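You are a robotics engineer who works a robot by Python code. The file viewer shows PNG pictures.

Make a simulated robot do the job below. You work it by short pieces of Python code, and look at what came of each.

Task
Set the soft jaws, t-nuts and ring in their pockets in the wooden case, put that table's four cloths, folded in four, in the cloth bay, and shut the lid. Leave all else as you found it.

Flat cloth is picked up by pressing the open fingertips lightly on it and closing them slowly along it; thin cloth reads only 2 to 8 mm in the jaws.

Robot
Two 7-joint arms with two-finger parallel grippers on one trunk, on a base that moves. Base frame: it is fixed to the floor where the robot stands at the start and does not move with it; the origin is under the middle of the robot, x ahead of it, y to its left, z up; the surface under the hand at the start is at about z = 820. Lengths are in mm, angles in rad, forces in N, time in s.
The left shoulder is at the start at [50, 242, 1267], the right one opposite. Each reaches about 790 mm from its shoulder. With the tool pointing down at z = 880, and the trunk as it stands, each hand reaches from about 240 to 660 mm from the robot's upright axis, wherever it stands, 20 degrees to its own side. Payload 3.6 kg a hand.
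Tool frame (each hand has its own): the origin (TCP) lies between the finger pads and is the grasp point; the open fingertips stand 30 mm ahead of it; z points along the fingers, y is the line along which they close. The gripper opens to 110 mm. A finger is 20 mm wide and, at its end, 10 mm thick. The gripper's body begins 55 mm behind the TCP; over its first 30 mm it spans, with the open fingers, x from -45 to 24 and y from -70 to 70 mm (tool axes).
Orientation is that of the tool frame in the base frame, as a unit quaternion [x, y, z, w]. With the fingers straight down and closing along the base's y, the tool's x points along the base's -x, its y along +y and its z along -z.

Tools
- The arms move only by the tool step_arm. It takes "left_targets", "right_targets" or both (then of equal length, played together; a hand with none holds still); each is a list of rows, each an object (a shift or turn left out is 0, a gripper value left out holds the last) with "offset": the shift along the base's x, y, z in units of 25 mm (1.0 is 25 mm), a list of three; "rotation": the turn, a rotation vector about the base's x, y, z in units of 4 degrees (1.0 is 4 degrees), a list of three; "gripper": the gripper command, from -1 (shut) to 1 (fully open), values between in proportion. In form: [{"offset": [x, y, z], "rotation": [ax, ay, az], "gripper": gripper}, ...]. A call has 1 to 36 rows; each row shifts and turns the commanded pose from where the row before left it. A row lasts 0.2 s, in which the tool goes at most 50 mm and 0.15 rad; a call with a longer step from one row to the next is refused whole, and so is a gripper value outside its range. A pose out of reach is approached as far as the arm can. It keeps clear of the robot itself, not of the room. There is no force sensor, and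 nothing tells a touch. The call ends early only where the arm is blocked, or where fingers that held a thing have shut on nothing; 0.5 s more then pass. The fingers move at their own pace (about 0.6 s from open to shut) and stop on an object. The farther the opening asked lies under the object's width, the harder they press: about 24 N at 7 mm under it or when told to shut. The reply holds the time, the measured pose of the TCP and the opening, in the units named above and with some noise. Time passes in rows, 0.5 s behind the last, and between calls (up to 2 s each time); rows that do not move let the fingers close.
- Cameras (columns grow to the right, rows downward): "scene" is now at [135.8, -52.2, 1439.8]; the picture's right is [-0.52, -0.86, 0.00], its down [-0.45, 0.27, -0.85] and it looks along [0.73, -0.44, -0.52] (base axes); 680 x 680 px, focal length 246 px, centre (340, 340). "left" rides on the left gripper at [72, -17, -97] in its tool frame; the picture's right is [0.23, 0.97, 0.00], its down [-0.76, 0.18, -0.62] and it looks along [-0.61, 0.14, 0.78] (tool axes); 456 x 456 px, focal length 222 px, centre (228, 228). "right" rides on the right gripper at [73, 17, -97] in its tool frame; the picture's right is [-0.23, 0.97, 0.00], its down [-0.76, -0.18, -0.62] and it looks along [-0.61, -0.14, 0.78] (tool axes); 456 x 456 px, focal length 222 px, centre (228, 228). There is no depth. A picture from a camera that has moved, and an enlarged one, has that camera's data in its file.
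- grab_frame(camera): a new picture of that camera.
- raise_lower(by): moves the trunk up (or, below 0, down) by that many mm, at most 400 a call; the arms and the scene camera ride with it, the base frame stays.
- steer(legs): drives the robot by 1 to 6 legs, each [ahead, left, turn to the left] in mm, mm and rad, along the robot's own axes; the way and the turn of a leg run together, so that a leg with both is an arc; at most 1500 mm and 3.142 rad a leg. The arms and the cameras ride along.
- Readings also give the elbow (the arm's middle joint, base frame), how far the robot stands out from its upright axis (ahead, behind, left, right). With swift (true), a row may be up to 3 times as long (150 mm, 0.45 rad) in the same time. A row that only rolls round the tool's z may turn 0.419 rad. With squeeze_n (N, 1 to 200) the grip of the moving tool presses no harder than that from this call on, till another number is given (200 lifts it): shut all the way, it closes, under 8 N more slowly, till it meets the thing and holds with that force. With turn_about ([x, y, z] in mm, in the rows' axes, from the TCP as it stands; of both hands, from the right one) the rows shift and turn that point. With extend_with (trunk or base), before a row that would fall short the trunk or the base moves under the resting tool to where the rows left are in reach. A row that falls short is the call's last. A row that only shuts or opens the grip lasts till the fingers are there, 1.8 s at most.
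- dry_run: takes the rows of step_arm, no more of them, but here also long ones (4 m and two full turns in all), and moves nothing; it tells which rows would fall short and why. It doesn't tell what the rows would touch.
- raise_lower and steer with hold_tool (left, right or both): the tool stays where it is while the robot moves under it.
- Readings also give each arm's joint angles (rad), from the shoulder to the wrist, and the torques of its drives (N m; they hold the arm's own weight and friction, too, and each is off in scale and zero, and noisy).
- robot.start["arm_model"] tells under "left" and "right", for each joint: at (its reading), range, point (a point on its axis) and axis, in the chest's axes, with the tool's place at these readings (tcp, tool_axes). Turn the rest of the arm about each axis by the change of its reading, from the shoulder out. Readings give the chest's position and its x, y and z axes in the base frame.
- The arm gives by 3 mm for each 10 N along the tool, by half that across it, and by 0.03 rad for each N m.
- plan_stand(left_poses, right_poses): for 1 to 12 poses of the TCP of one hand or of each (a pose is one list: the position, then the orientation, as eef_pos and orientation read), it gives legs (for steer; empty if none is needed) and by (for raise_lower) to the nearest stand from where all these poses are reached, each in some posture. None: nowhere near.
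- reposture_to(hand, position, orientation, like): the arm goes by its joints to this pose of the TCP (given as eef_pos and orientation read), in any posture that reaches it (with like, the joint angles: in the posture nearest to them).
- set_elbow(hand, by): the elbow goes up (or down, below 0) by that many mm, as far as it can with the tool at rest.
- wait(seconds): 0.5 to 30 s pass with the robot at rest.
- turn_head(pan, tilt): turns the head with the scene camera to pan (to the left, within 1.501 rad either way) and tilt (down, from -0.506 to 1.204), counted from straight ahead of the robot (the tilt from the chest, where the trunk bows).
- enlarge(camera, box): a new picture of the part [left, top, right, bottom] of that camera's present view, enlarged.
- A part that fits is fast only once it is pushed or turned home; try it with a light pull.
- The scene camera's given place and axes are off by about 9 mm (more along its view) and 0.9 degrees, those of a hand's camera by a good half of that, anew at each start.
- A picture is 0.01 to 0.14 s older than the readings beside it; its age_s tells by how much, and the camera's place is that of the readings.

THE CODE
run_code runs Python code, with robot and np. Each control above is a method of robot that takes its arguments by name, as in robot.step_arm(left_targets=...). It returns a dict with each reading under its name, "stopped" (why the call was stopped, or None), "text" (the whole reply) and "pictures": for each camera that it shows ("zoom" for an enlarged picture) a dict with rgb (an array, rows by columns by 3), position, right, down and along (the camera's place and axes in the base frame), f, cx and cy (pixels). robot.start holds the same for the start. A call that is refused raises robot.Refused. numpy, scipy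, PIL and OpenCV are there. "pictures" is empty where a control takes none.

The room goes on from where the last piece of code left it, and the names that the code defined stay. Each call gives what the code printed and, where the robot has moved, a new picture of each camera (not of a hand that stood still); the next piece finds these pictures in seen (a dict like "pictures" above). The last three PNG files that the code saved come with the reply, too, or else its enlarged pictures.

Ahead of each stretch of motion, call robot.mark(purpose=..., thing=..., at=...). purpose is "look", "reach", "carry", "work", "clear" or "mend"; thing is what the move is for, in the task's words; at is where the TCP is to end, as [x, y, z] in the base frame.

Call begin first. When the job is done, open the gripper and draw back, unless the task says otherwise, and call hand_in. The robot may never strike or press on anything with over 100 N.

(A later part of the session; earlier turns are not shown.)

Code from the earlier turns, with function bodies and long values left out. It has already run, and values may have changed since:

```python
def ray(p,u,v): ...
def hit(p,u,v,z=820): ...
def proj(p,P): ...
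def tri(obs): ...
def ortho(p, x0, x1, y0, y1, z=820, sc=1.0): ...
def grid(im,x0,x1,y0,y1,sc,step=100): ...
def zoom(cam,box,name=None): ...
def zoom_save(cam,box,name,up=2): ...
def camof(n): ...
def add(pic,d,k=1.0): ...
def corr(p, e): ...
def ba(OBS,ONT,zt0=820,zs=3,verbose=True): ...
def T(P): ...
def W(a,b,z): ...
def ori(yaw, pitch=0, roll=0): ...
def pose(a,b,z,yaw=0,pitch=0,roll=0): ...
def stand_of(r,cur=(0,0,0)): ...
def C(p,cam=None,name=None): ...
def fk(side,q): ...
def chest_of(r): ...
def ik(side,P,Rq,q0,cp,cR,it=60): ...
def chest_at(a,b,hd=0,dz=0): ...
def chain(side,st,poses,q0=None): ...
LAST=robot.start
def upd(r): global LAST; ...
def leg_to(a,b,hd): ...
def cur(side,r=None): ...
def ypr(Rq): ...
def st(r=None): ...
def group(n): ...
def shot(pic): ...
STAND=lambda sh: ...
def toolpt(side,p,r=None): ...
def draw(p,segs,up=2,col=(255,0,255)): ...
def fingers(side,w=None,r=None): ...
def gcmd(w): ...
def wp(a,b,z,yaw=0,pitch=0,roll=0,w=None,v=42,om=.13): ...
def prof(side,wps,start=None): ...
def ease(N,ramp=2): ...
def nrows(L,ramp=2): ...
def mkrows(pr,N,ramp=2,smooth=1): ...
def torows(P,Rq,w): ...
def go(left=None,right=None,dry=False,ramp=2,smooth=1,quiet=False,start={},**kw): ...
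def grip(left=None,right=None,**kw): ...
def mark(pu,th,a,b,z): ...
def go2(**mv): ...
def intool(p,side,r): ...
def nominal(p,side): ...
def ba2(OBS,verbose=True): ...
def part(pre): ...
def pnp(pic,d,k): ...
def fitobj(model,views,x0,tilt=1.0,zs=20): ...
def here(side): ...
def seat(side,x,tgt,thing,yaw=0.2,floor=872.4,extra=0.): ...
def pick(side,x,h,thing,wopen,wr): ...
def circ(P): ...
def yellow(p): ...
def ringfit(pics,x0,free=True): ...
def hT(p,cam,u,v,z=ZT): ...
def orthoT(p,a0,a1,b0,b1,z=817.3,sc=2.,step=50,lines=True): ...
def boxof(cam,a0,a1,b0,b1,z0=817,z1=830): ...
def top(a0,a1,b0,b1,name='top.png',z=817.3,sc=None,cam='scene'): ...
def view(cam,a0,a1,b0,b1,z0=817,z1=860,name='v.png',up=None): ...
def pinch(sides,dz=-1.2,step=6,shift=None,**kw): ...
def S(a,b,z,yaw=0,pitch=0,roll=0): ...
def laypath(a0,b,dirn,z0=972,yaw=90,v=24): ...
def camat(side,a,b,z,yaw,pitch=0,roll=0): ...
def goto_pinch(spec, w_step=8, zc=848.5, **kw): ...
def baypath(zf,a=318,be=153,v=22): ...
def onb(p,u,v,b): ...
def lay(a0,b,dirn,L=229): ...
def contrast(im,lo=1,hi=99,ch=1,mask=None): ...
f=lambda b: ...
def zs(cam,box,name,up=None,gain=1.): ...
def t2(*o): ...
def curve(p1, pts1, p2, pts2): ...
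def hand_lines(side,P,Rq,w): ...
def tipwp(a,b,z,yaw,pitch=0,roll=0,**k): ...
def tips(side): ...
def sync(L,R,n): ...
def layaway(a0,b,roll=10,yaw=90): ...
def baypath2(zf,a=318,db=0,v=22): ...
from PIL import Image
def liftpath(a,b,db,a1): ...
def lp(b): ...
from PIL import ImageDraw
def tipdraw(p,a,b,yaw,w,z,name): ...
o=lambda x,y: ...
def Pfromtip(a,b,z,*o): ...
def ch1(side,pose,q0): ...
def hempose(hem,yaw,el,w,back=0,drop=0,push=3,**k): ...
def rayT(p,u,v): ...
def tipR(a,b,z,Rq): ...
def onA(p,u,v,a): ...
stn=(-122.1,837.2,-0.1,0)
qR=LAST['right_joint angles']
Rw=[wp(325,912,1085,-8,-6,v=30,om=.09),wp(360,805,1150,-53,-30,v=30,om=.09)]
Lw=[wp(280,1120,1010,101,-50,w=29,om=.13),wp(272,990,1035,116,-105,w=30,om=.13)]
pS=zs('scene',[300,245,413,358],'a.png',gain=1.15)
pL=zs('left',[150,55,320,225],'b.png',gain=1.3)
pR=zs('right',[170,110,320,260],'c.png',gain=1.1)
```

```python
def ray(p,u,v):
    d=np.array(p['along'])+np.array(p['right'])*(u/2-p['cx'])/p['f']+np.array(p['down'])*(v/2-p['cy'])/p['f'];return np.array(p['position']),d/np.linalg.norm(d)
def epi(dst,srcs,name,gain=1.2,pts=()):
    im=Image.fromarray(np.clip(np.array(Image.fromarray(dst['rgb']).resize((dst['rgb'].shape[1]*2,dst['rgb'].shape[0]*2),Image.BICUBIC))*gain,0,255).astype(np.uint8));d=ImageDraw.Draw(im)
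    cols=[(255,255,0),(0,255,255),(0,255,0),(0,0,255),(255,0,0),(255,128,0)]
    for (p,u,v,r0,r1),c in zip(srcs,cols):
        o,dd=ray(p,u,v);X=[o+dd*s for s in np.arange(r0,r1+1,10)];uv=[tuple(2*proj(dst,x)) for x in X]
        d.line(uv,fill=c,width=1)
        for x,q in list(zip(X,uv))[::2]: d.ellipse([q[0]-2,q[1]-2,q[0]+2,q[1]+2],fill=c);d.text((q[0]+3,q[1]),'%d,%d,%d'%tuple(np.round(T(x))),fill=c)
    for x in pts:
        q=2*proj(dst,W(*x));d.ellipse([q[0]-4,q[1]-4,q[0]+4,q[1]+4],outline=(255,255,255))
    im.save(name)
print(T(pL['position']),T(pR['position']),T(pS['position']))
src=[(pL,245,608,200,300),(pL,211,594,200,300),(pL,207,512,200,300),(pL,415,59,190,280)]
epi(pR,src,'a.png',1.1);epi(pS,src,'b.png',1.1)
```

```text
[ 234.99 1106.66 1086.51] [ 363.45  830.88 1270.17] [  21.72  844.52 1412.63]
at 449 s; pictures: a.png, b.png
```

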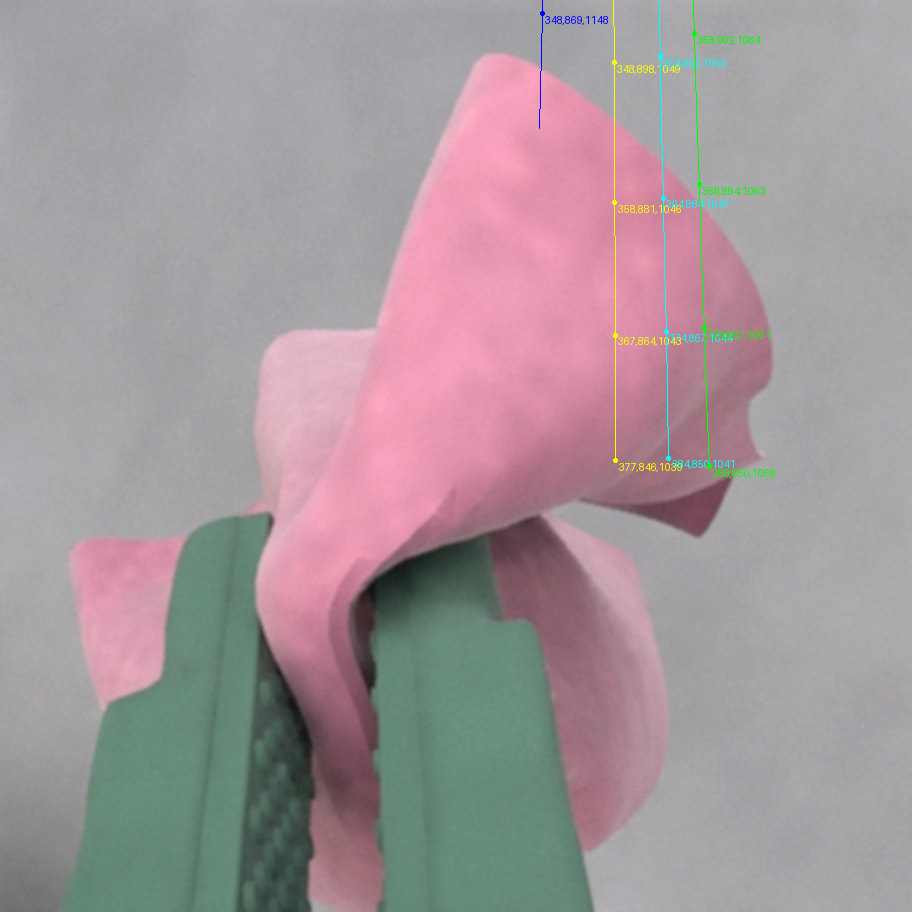

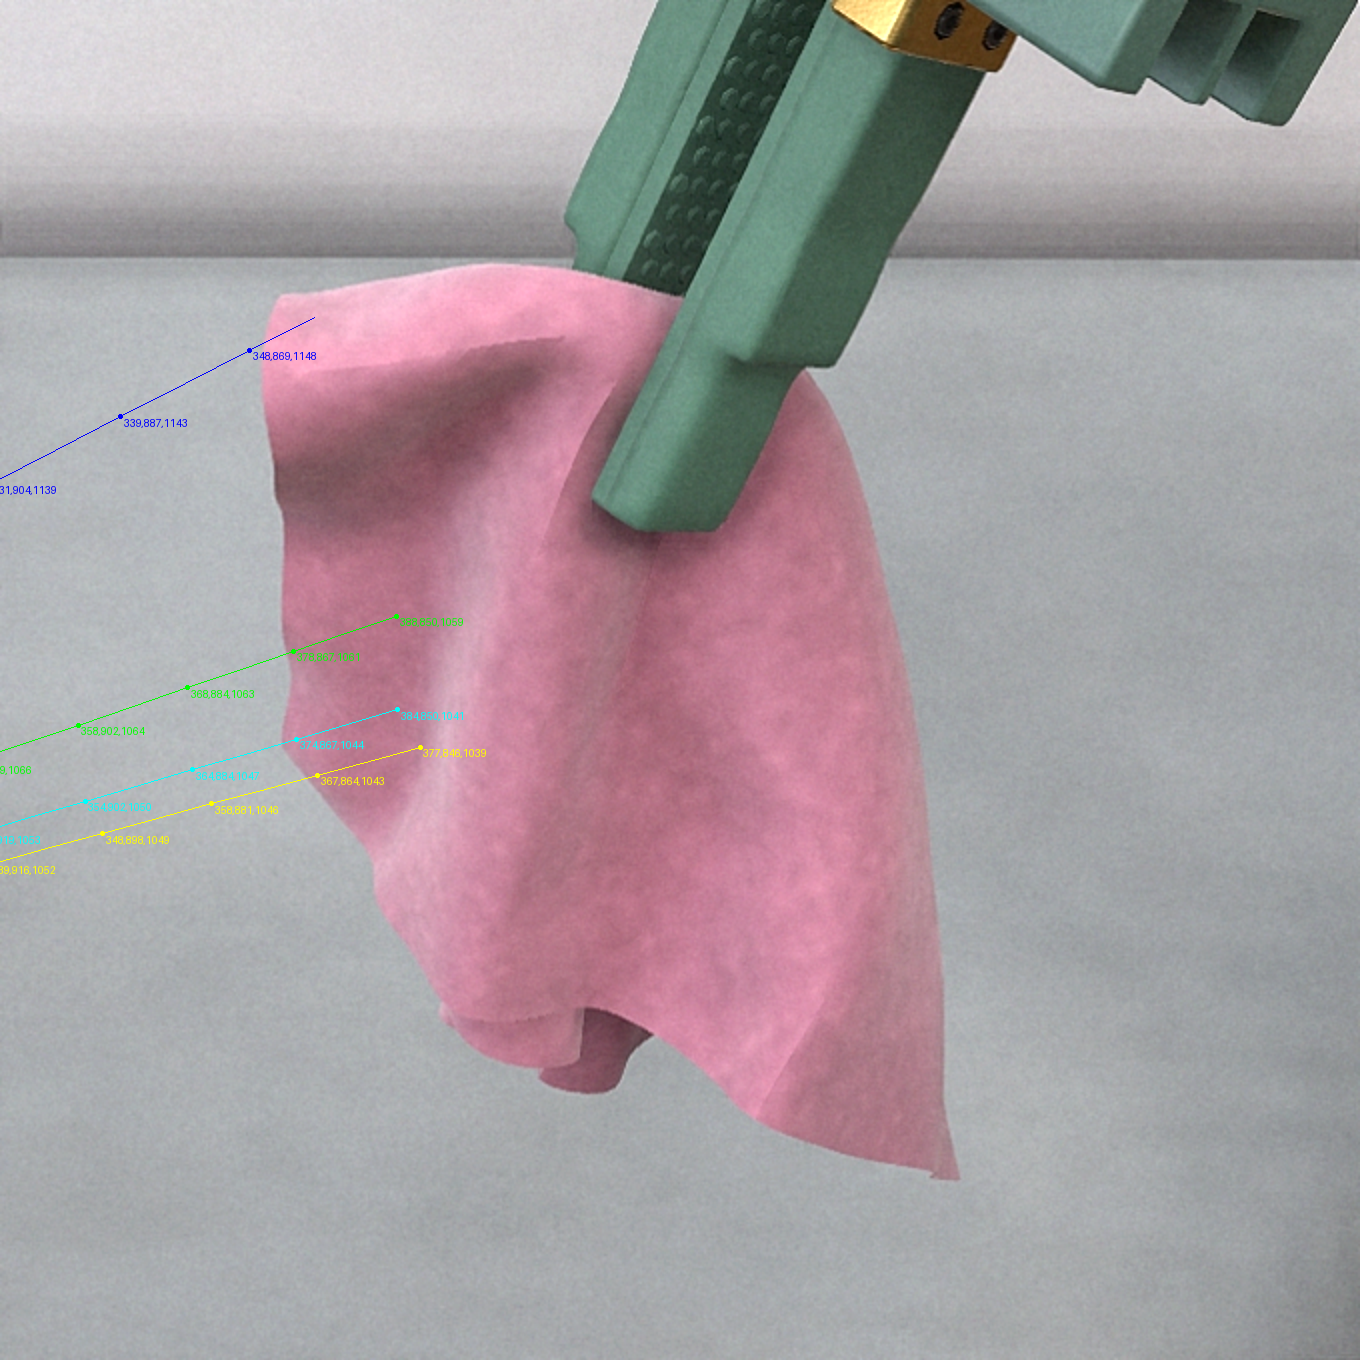

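```python
qL=LAST['left_joint angles'];qR=LAST['right_joint angles']
chain('right',stn,[(345,825,1130,-8,-30,0)],qR)
chain('left',stn,[(320,965,1072,85,-95,0),(312,880,1080,85,-95,0),(312,960,1130,88,-45,0),(312,1000,1130,90,0,0)],qL)
Rw=[wp(345,825,1130,-8,-30,v=15,om=.07)]
Lw=[wp(320,962,1072,85,-95,w=40,v=12,om=.06)]
mark('mend','pink cloth',320,962,1072)
r=go2(left=Lw,right=Rw)
pS=view('scene',250,420,760,980,960,1160,'a.png',up=2)
pL=zs('left',[128,30,338,240],'b.png',gain=1.3)
pR=zs('right',[160,100,330,270],'c.png',gain=1.1)
```

```text
right (345, 825, 1130, -8, -30, 0) [1.61, 0.07, -1.36, 1.0, 2.86, -2.53, 2.19] 8.8 0.051 elbow [ 240.73  603.05 1257.7 ]
left (320, 965, 1072, 85, -95, 0) [0.91, 0.88, -1.18, 1.57, -0.57, 1.23, -2.2] 0.0 0.0 elbow [  98.12 1301.57 1126.64]
left (312, 880, 1080, 85, -95, 0) [0.93, 0.73, -1.22, 1.66, -0.56, 0.96, -2.06] 0.1 0.0 elbow [ 123.3  1267.38 1110.23]
left (312, 960, 1130, 88, -45, 0) [1.77, 0.95, -1.73, 1.94, -1.25, 1.04, -1.13] 0.0 0.0 elbow [ 132.21 1316.18 1286.54]
left (312, 1000, 1130, 90, 0, 0) [2.16, 0.63, -2.04, 1.91, -1.69, 1.56, -0.9] 0.0 0.0 elbow [ 168.14 1242.34 1385.88]
DRY: right hand would fall short: row 11 (row 11: joint 5 at its end (1 is at the shoulder); short by 3.0 mm and 0.07 rad; another posture of the arm reaches the last pose; with extend_with the robot looks for a place from which the rows are in reach)
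at 449 s; pictures: scene, a.png, b.png, c.png
```

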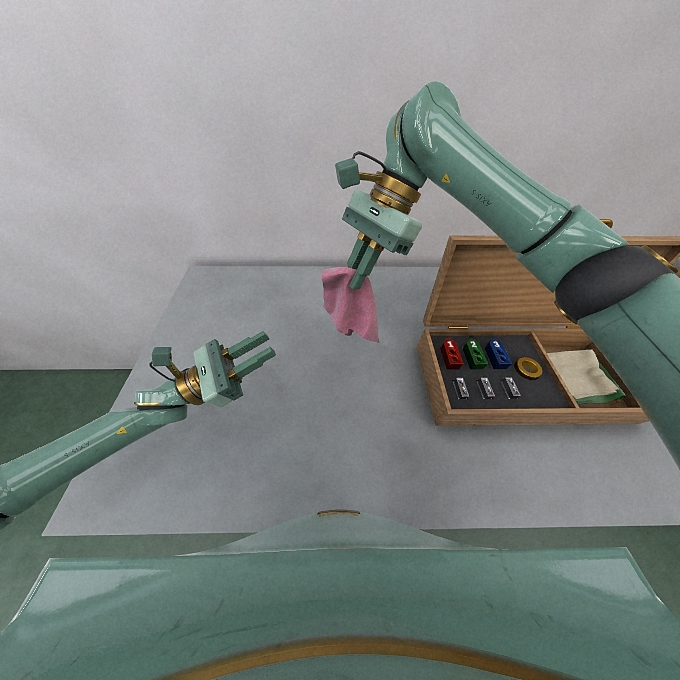

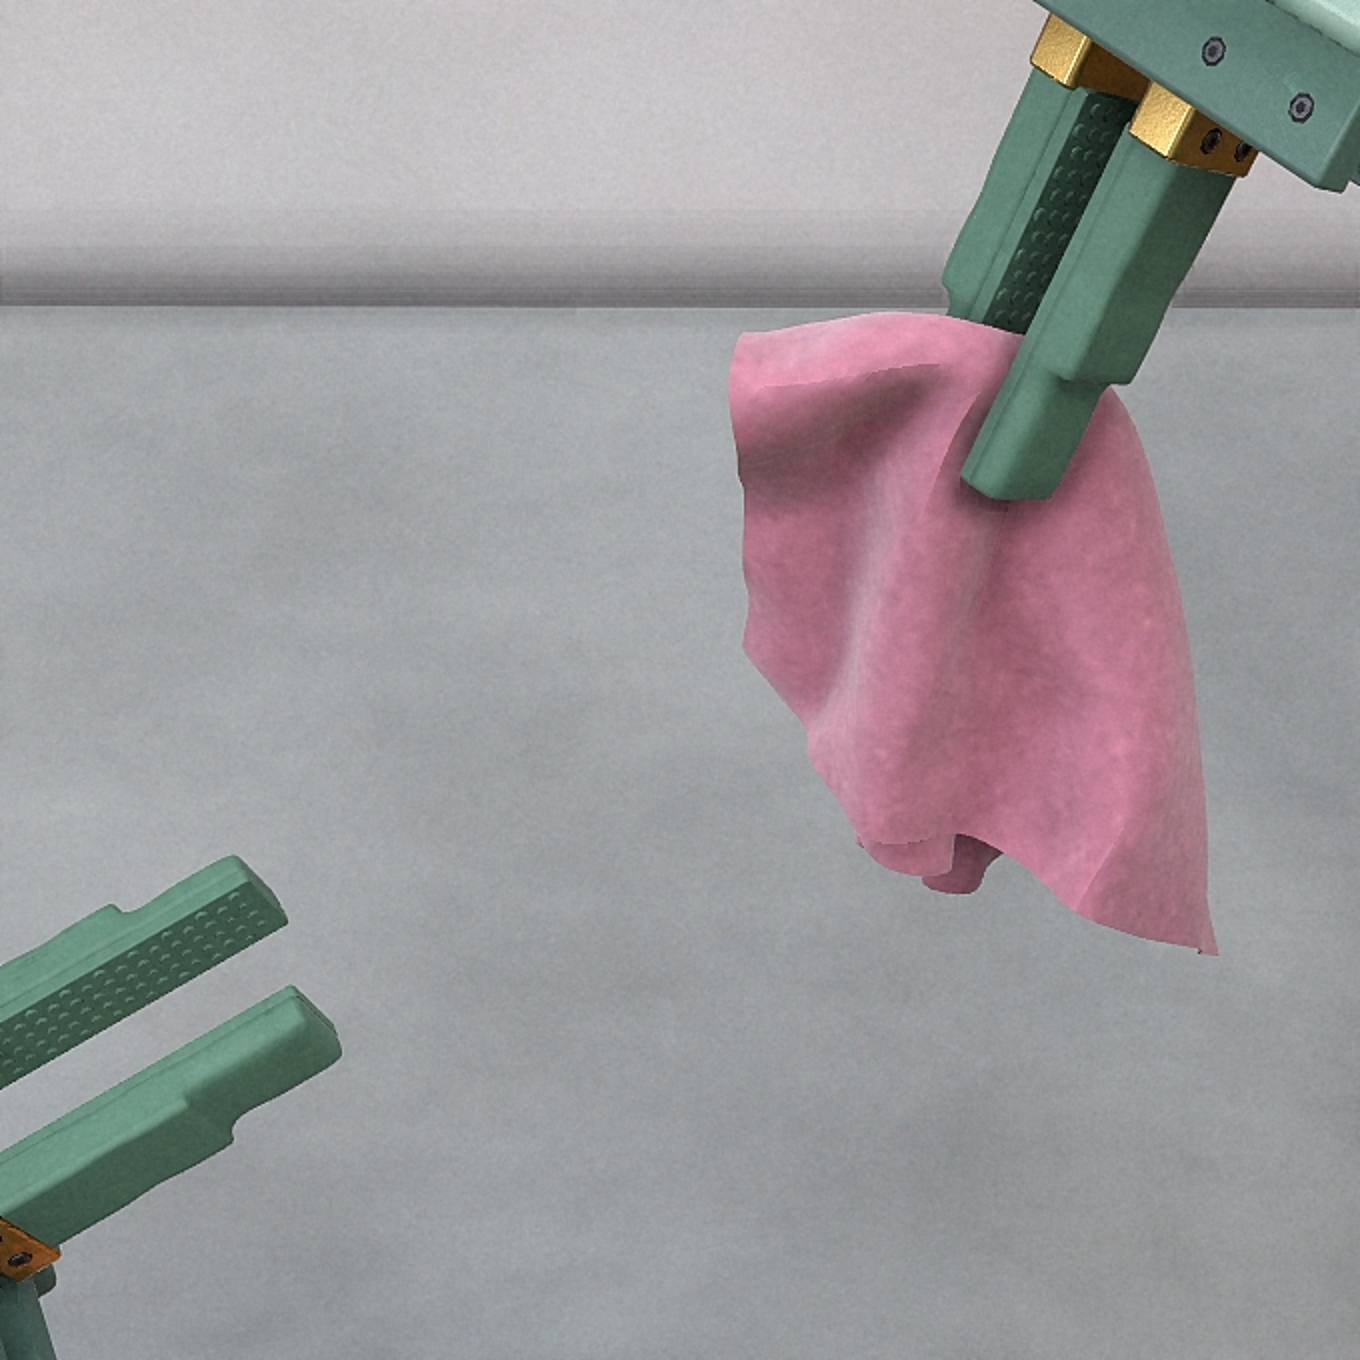

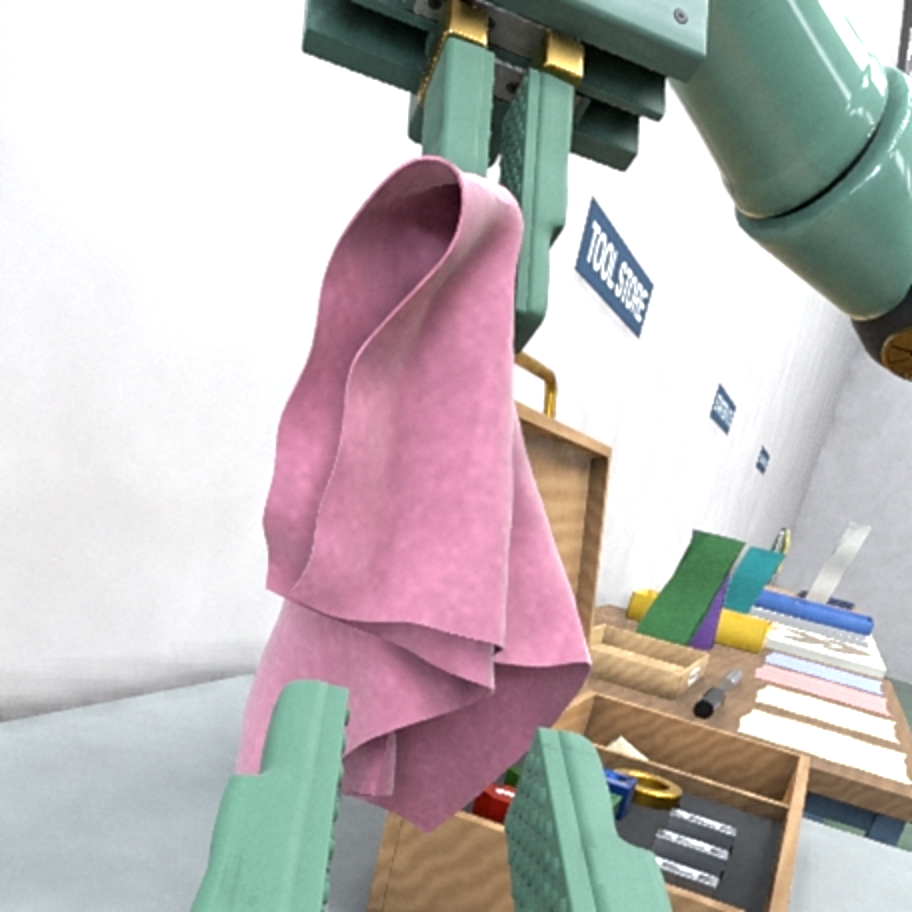

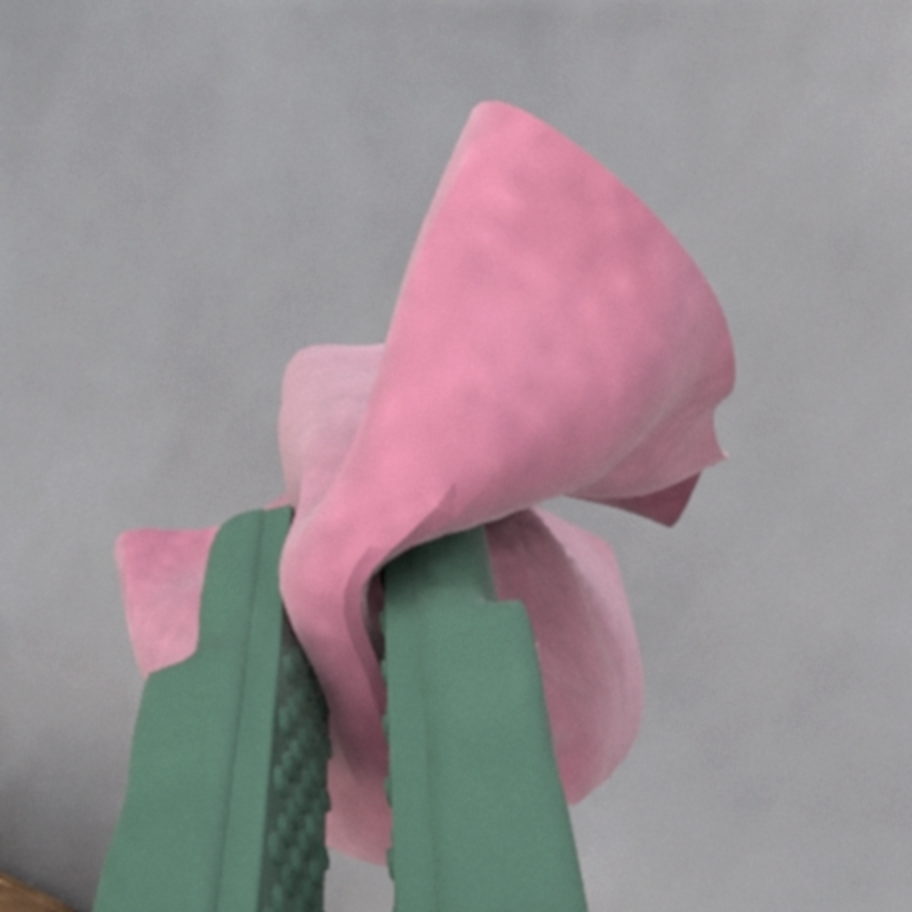

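```python
for ps_ in [(315,825,1120,-20,-28,0),(300,825,1120,-20,-28,0),(315,840,1110,-22,-27,0),(320,820,1130,-25,-28,0),(300,840,1110,-15,-27,0)]:
    chain('right',stn,[ps_],qR)
chain('left',stn,[(320,955,1062,73,-95,0),(295,870,1068,73,-95,0)],qL)
```

```text
right (315, 825, 1120, -20, -28, 0) [1.45, 0.18, -1.18, 1.31, 2.73, -2.45, 2.5] 0.1 0.0 elbow [ 235.26  566.86 1215.12]
right (300, 825, 1120, -20, -28, 0) [1.44, 0.2, -1.18, 1.39, 2.72, -2.42, 2.53] 0.1 0.0 elbow [ 233.75  558.9  1211.37]
right (315, 840, 1110, -22, -27, 0) [1.42, 0.14, -1.16, 1.3, 2.65, -2.41, 2.51] 0.1 0.0 elbow [ 234.6   577.64 1207.12]
right (320, 820, 1130, -25, -28, 0) [1.46, 0.2, -1.16, 1.32, 2.72, -2.41, 2.55] 0.0 0.0 elbow [ 235.04  558.19 1219.49]
right (300, 840, 1110, -15, -27, 0) [1.43, 0.14, -1.19, 1.34, 2.71, -2.45, 2.48] 0.1 0.0 elbow [ 234.99  579.2  1208.66]
left (320, 955, 1062, 73, -95, 0) [1.0, 0.75, -1.25, 1.37, -0.73, 1.55, -2.29] 0.0 0.0 elbow [ 130.97 1270.05 1123.73]
left (295, 870, 1068, 73, -95, 0) [0.98, 0.64, -1.26, 1.52, -0.68, 1.24, -2.13] 0.1 0.0 elbow [ 141.56 1243.69 1107.31]
at 449 s; pictures: none, as the robot has not moved
```

```python
Rw=[wp(315,835,1115,-20,-28,v=12,om=.06)]
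Lw=[wp(314,960,1060,73,-95,w=40,v=12,om=.08)]
mark('mend','pink cloth',314,960,1060)
r=go2(left=Lw,right=Rw)
pS=view('scene',230,380,770,980,960,1130,'a.png',up=2)
pL=zs('left',[118,20,348,250],'b.png',gain=1.3)
pR=zs('right',[160,70,350,260],'c.png',gain=1.1)
```

```text
12 rows
t 451.9 stopped None | base [-122.1   837.17] -0.1 chest z 1266.0
  left [ 312.88  959.77 1060.4 ] ypr [-106.86  -85.25 -179.73] w 38.0 q [0.99, 0.77, -1.24, 1.41, -0.73, 1.53, -2.28] elb [ 126.23 1278.57 1120.9 ] tq [17.5, 3.5, 7.3, 4.5, 1.0, 0.4, -0.2]
  right [ 315.1   835.01 1115.3 ] ypr [-19.71 -28.14   0.21] w 9.5 q [1.49, 0.18, -1.24, 1.3, 2.71, -2.35, 2.42] elb [ 238.59  570.49 1222.1 ] tq [16.5, -1.3, 6.8, 1.1, 0.4, 0.3, -0.0]
at 452 s; pictures: scene, right, left, a.png, b.png, c.png
```

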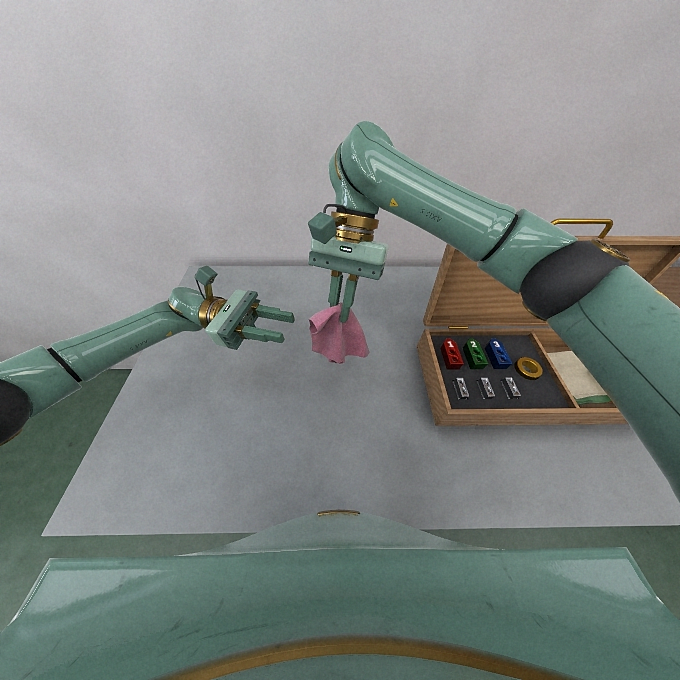

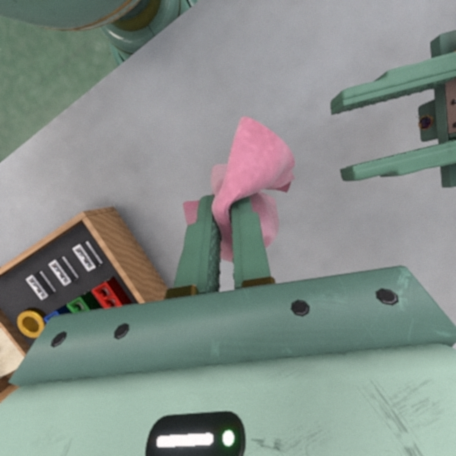

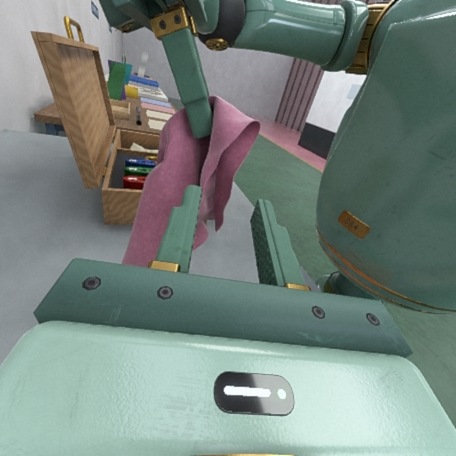

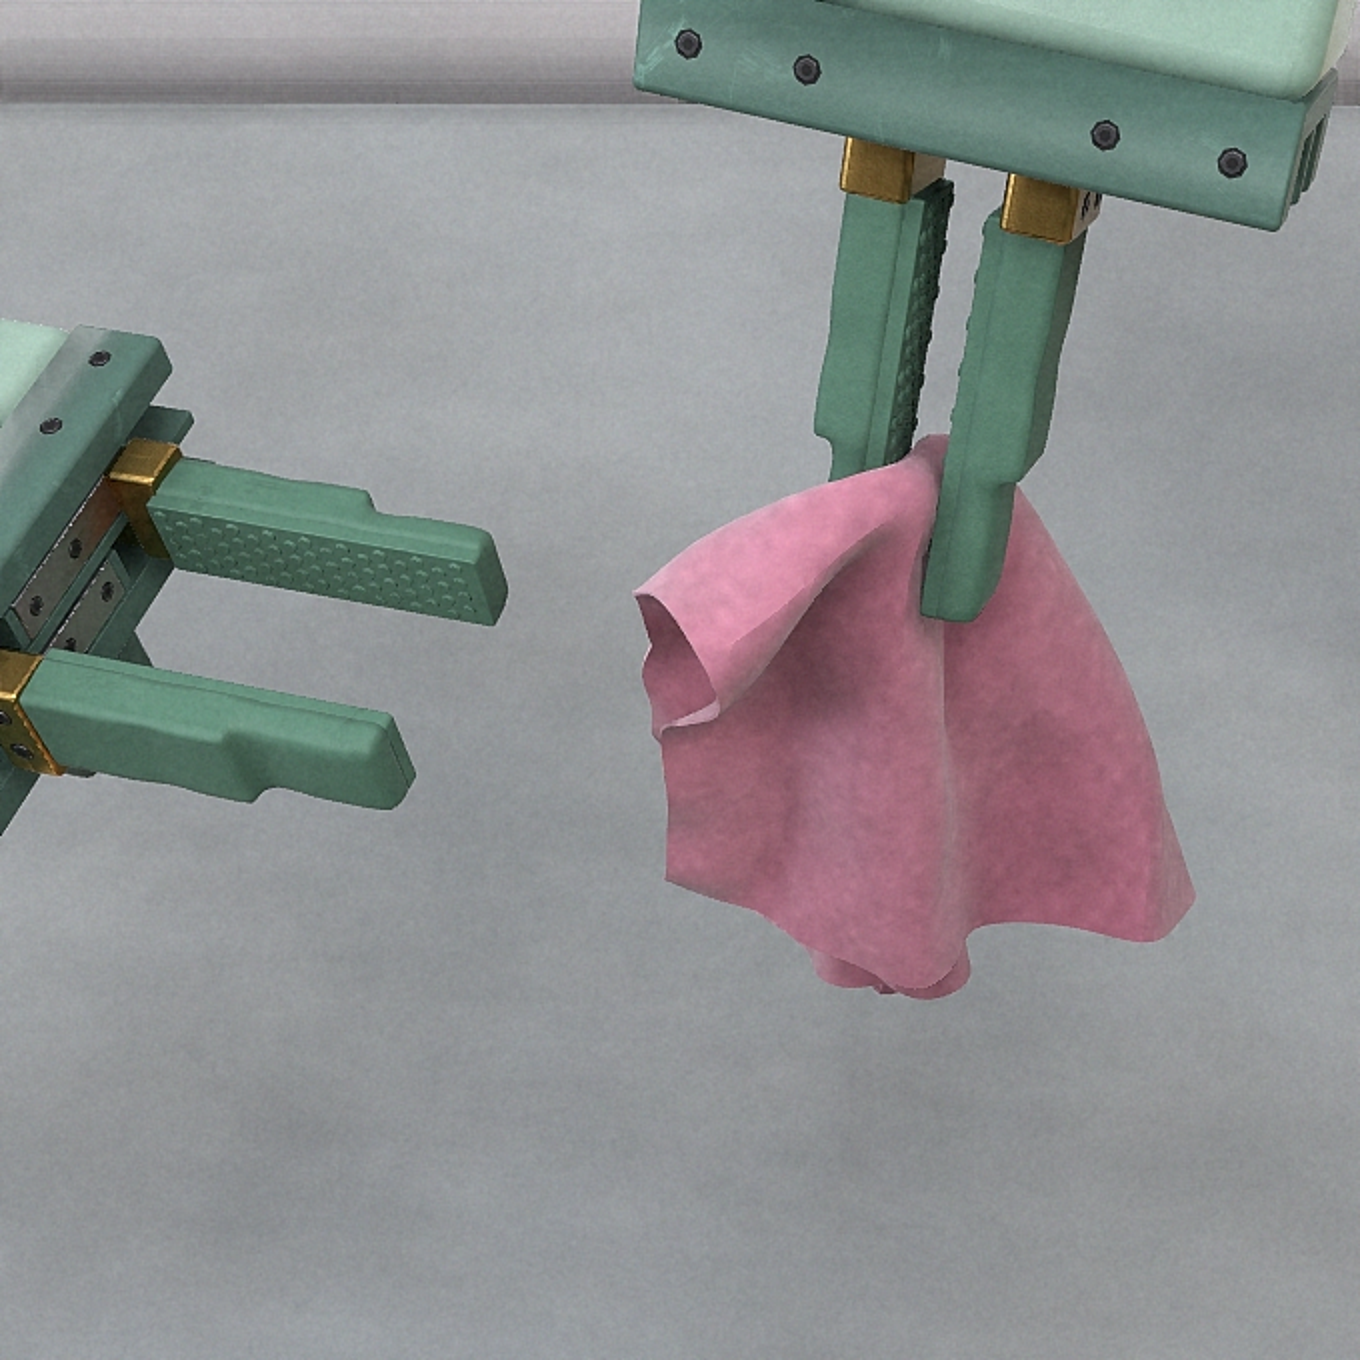

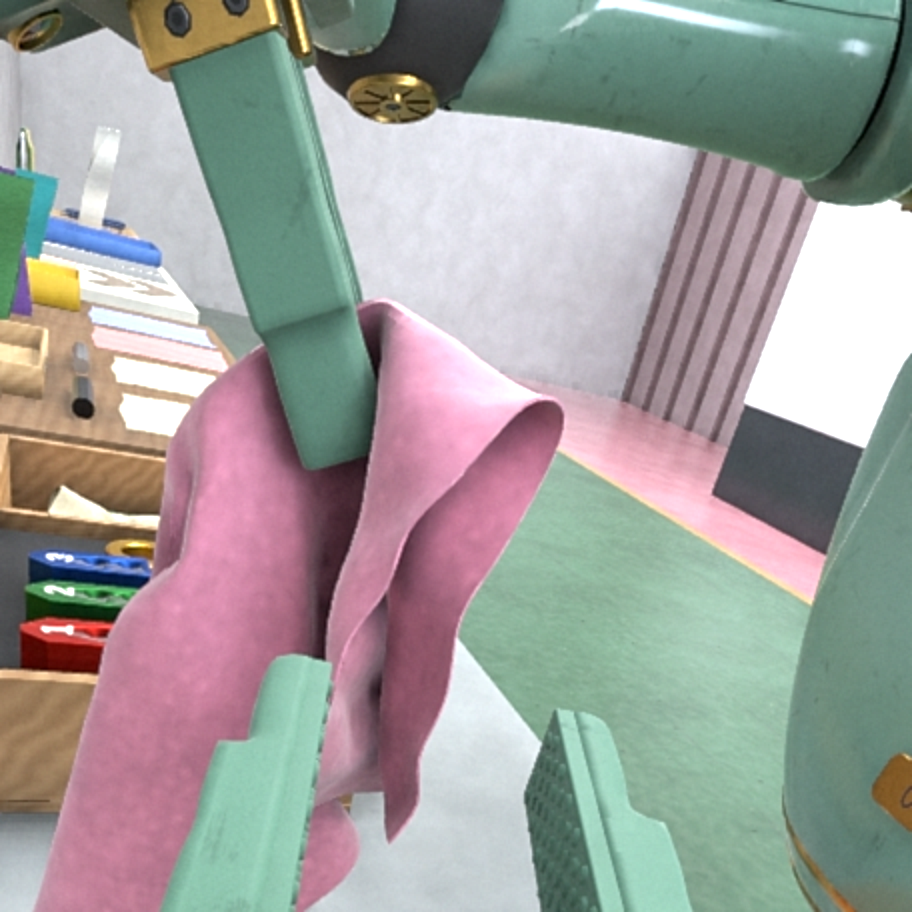

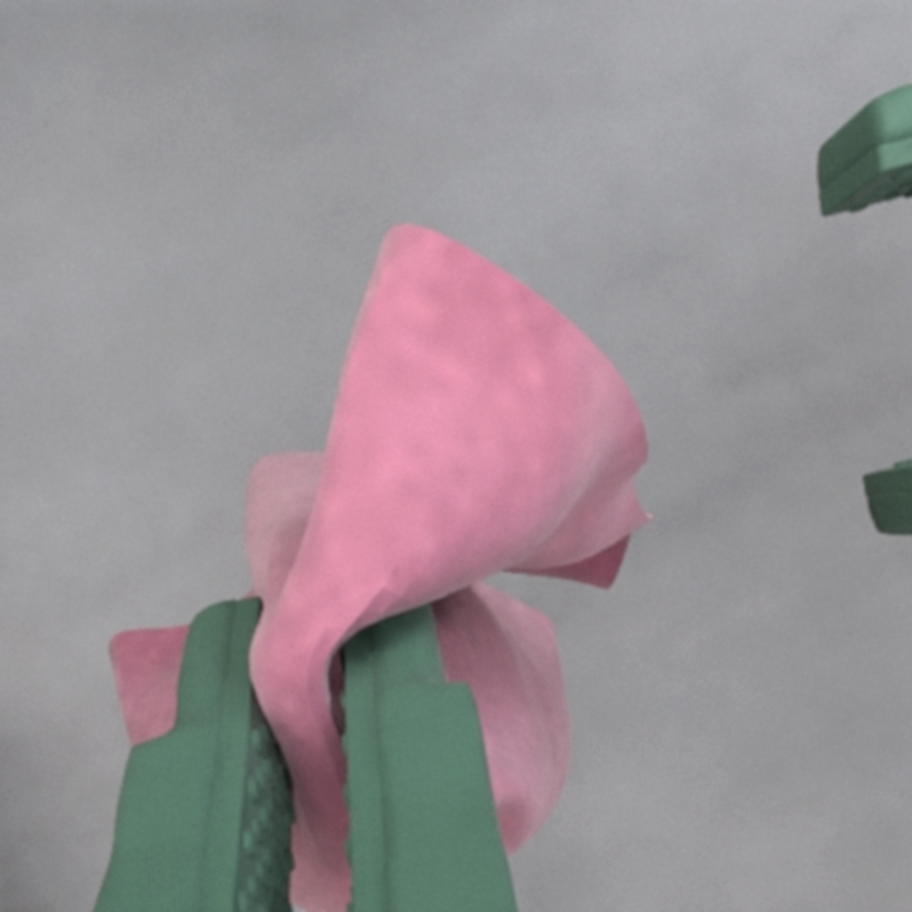

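```python
def match(pa,pts,pb,poly):
    poly=np.array(poly,float);dense=np.concatenate([np.linspace(poly[i],poly[i+1],30) for i in range(len(poly)-1)])
    out=[]
    for u,v in pts:
        best=min(((t2((pa,u,v),(pb,x,y)),(x,y)) for x,y in dense),key=lambda r:r[0][1].max())
        print((u,v),np.round(best[1]),np.round(best[0][0],1),best[0][1]);out.append(best[0][0])
    return np.array(out)
print('corner front',t2((pL,390,842),(pS,667,880)))
print('apex',t2((pL,555,403),(pS,640,594),(pR,405,225)),t2((pS,640,594),(pR,405,225)))
print('front');F=match(pL,[(562,420),(530,505),(465,615),(445,695),(418,760),(417,800)],pS,[(640,594),(665,607),(690,640),(718,705),(662,728),(668,800),(667,880)])
print('back (scene)');Bk=match(pL,[(520,412),(470,470),(410,530),(385,595),(345,645),(333,690)],pS,[(635,595),(650,645),(643,675),(655,735),(662,745)])
print('back (right)');Bk2=match(pL,[(520,412),(470,470),(410,530),(385,595),(345,645),(333,690)],pR,[(405,225),(470,255),(540,305),(610,365),(640,410),(648,455),(633,480),(652,517)])
print('tips L',tips('left'),'by right cam', t2((pR,822,212),(pS,387,712)),T(toolpt('left',[10,19,30])),t2((pR,864,477),(pS,478,543)),T(toolpt('left',[10,-19,30])))
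print('tips L by left/scene',t2((pL,558,710),(pS,387,712)),t2((pL,330,662),(pS,478,543)))
```

```text
corner front (array([ 341.05,  948.86, 1102.95]), array([10.9, 10.9]))
apex (array([ 299.49,  894.53, 1155.22]), array([40. , 41.2, 46.1])) (array([ 271.75,  892.15, 1190.1 ]), array([32.9, 32.9]))
front
(562, 420) [640. 594.] [ 340.   947.7 1129.9] [3. 3.]
(530, 505) [640. 594.] [ 342.1  948.7 1126.7] [1.9 1.9]
(465, 615) [640. 594.] [ 345.9  950.3 1121.9] [0.9 0.9]
(445, 695) [654. 601.] [ 347.2  949.9 1118.6] [0. 0.]
(418, 760) [678. 624.] [ 348.1  948.5 1114.9] [0. 0.]
(417, 800) [691. 642.] [ 347.9  947.7 1112.7] [0. 0.]
back (scene)
(520, 412) [635. 595.] [ 341.8  948.5 1129.3] [3.7 3.7]
(470, 470) [635. 595.] [ 344.4  949.4 1126.5] [3.4 3.4]
(410, 530) [635. 595.] [ 347.4  950.5 1123.5] [3.2 3.2]
(385, 595) [635. 595.] [ 349.   951.3 1121. ] [2.4 2.4]
(345, 645) [635. 595.] [ 351.2  952.1 1118.6] [2.1 2.1]
(333, 690) [635. 595.] [ 352.1  952.6 1117. ] [1.5 1.5]
back (right)
(520, 412) [652. 517.] [ 302.5  859.4 1139.1] [28.1 28.1]
(470, 470) [652. 517.] [ 304.   860.  1134.2] [30.8 30.8]
(410, 530) [650. 513.] [ 306.   860.8 1129.2] [34.1 34.1]
(385, 595) [652. 517.] [ 306.4  861.5 1123.9] [35.7 35.7]
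(345, 645) [651. 516.] [ 307.7  862.4 1119.8] [38. 38.]
(333, 690) [651. 514.] [ 307.6  862.9 1116.1] [39. 39.]
tips L [ 304.07  931.2  1062.88] by right cam (array([ 269.98,  907.55, 1175.33]), array([38., 38.])) [ 286.15  937.59 1072.84] (array([ 279.34,  901.98, 1185.42]), array([36.4, 36.4])) [ 322.47  926.4  1072.86]
tips L by left/scene (array([ 341.22,  973.08, 1117.86]), array([5.8, 5.8])) (array([ 354.11,  967.08, 1120.61]), array([0.7, 0.7]))
at 452 s; pictures: none, as the robot has not moved
```

```python
def ray(p,u,v):
    d=np.array(p['along'])+np.array(p['right'])*(u-p['cx'])/p['f']+np.array(p['down'])*(v-p['cy'])/p['f'];return np.array(p['position'],float),d/np.linalg.norm(d)
def epi(dst,srcs,name,gain=1.2,pts=()):
    im=Image.fromarray(np.clip(np.array(Image.fromarray(dst['rgb']).resize((dst['rgb'].shape[1]*2,dst['rgb'].shape[0]*2),Image.BICUBIC))*gain,0,255).astype(np.uint8));d=ImageDraw.Draw(im)
    cols=[(255,255,0),(0,255,255),(0,255,0),(0,0,255),(255,0,0),(255,128,0)]
    for (p,u,v,r0,r1),c in zip(srcs,cols):
        o,dd=ray(p,u/2,v/2);X=[o+dd*s for s in np.arange(r0,r1+1,10)];uv=[tuple(2*proj(dst,x)) for x in X]
        d.line(uv,fill=c,width=1)
        for x,q in list(zip(X,uv))[::2]: d.ellipse([q[0]-2,q[1]-2,q[0]+2,q[1]+2],fill=c);d.text((q[0]+3,q[1]),'%d,%d,%d'%tuple(np.round(T(x))),fill=c)
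    im.save(name)
print('corner front',t2((pL,390,842),(pS,667,880)))
print('apex',t2((pL,555,403),(pS,640,594),(pR,405,225)),t2((pS,640,594),(pR,405,225)))
print('front');Fr=match(pL,[(562,420),(530,505),(465,615),(445,695),(418,760),(417,800)],pS,[(640,594),(665,607),(690,640),(718,705),(662,728),(668,800),(667,880)])
print('back (scene)');Bk=match(pL,[(520,412),(470,470),(410,530),(385,595),(345,645),(333,690)],pS,[(635,595),(650,645),(643,675),(655,735),(662,745)])
print('back (right)');Bk2=match(pL,[(520,412),(470,470),(410,530),(385,595),(345,645),(333,690)],pR,[(405,225),(470,255),(540,305),(610,365),(640,410),(648,455),(633,480),(652,517)])
print('tips L',tips('left'),'by right cam', t2((pR,822,212),(pS,387,712)),T(toolpt('left',[10,19,30])),t2((pR,864,477),(pS,478,543)),T(toolpt('left',[10,-19,30])))
print('tips L by left/scene',t2((pL,558,710),(pS,387,712)),t2((pL,330,662),(pS,478,543)))
```

```text
corner front (array([ 288.34,  891.34, 1008.77]), array([0., 0.]))
apex (array([ 271.35,  880.42, 1115.3 ]), array([3.3, 7.4, 7. ])) (array([ 270.35,  879.42, 1122.49]), array([6.3, 6.3]))
front
(562, 420) [703. 669.] [ 265.8  876.  1108.6] [0. 0.]
(530, 505) [693. 715.] [ 269.3  879.1 1091.1] [0. 0.]
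(465, 615) [663. 738.] [ 281.8  887.1 1067.8] [0. 0.]
(445, 695) [668. 795.] [ 282.1  887.8 1048.5] [0.1 0.1]
(418, 760) [668. 830.] [ 285.4  889.3 1031.6] [0.1 0.1]
(417, 800) [667. 869.] [ 283.3  890.1 1020.6] [0. 0.]
back (scene)
(520, 412) [635. 595.] [ 281.6  888.4 1110. ] [0.2 0.2]
(470, 470) [637. 602.] [ 289.7  889.7 1098.4] [0. 0.]
(410, 530) [638. 604.] [ 300.1  891.4 1085.7] [0. 0.]
(385, 595) [649. 643.] [ 302.1  890.4 1071.6] [0. 0.]
(345, 645) [649. 651.] [ 309.2  892.  1060.5] [0. 0.]
(333, 690) [643. 675.] [ 310.7  894.1 1051. ] [0. 0.]
back (right)
(520, 412) [506. 281.] [ 278.2  881.1 1109.2] [0.1 0.1]
(470, 470) [596. 353.] [ 288.9  887.9 1098. ] [0. 0.]
(410, 530) [644. 432.] [ 299.9  891.1 1085.6] [0. 0.]
(385, 595) [648. 455.] [ 303.1  892.9 1072.5] [0. 0.]
(345, 645) [643. 500.] [ 309.   891.6 1060.3] [0. 0.]
(333, 690) [646. 506.] [ 310.4  893.3 1050.7] [0. 0.]
tips L [ 304.07  931.2  1062.88] by right cam (array([ 287.13,  935.59, 1066.36]), array([5., 5.])) [ 286.15  937.59 1072.84] (array([ 321.81,  920.49, 1076.3 ]), array([4.8, 4.8])) [ 322.47  926.4  1072.86]
tips L by left/scene (array([ 284.7 ,  939.1 , 1072.23]), array([0.1, 0.1])) (array([ 323.95,  926.58, 1073.69]), array([2., 2.]))
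at 452 s; pictures: none, as the robot has not moved
```

```python
Lw=[tipwp(294,915,1065,90,-88,w=44,v=18,om=.1),tipwp(294.5,864,1063,92,-87,w=44,v=14)]
mark('reach','pink cloth',293.5,894,1064.6)
r=go2(left=Lw,ramp=1)
pS=view('scene',240,350,800,960,1000,1130,'a.png',up=2)
pL=zs('left',[138,70,328,260],'b.png',gain=1.3)
pR=zs('right',[190,80,360,250],'c.png',gain=1.1)
```

```text
8 rows
t 454.3 stopped None | base [-122.    837.21] -0.1 chest z 1266.0
  left [ 294.04  893.85 1064.6 ] ypr [ 93.86 -87.28   2.1 ] w 45.0 q [0.9, 0.86, -1.22, 1.86, -0.64, 0.69, -1.86] elb [ 100.13 1299.25 1118.  ] tq [15.0, 3.4, 8.2, 5.7, 0.7, 0.2, -0.3]
  right [ 315.23  834.95 1115.3 ] ypr [-19.74 -28.1    0.09] w 9.5 q [1.49, 0.17, -1.24, 1.3, 2.71, -2.35, 2.42] elb [ 238.59  570.49 1222.1 ] tq [16.2, -0.9, 7.1, 1.3, 0.4, 0.4, -0.0]
at 454 s; pictures: scene, left, a.png, b.png, c.png
```

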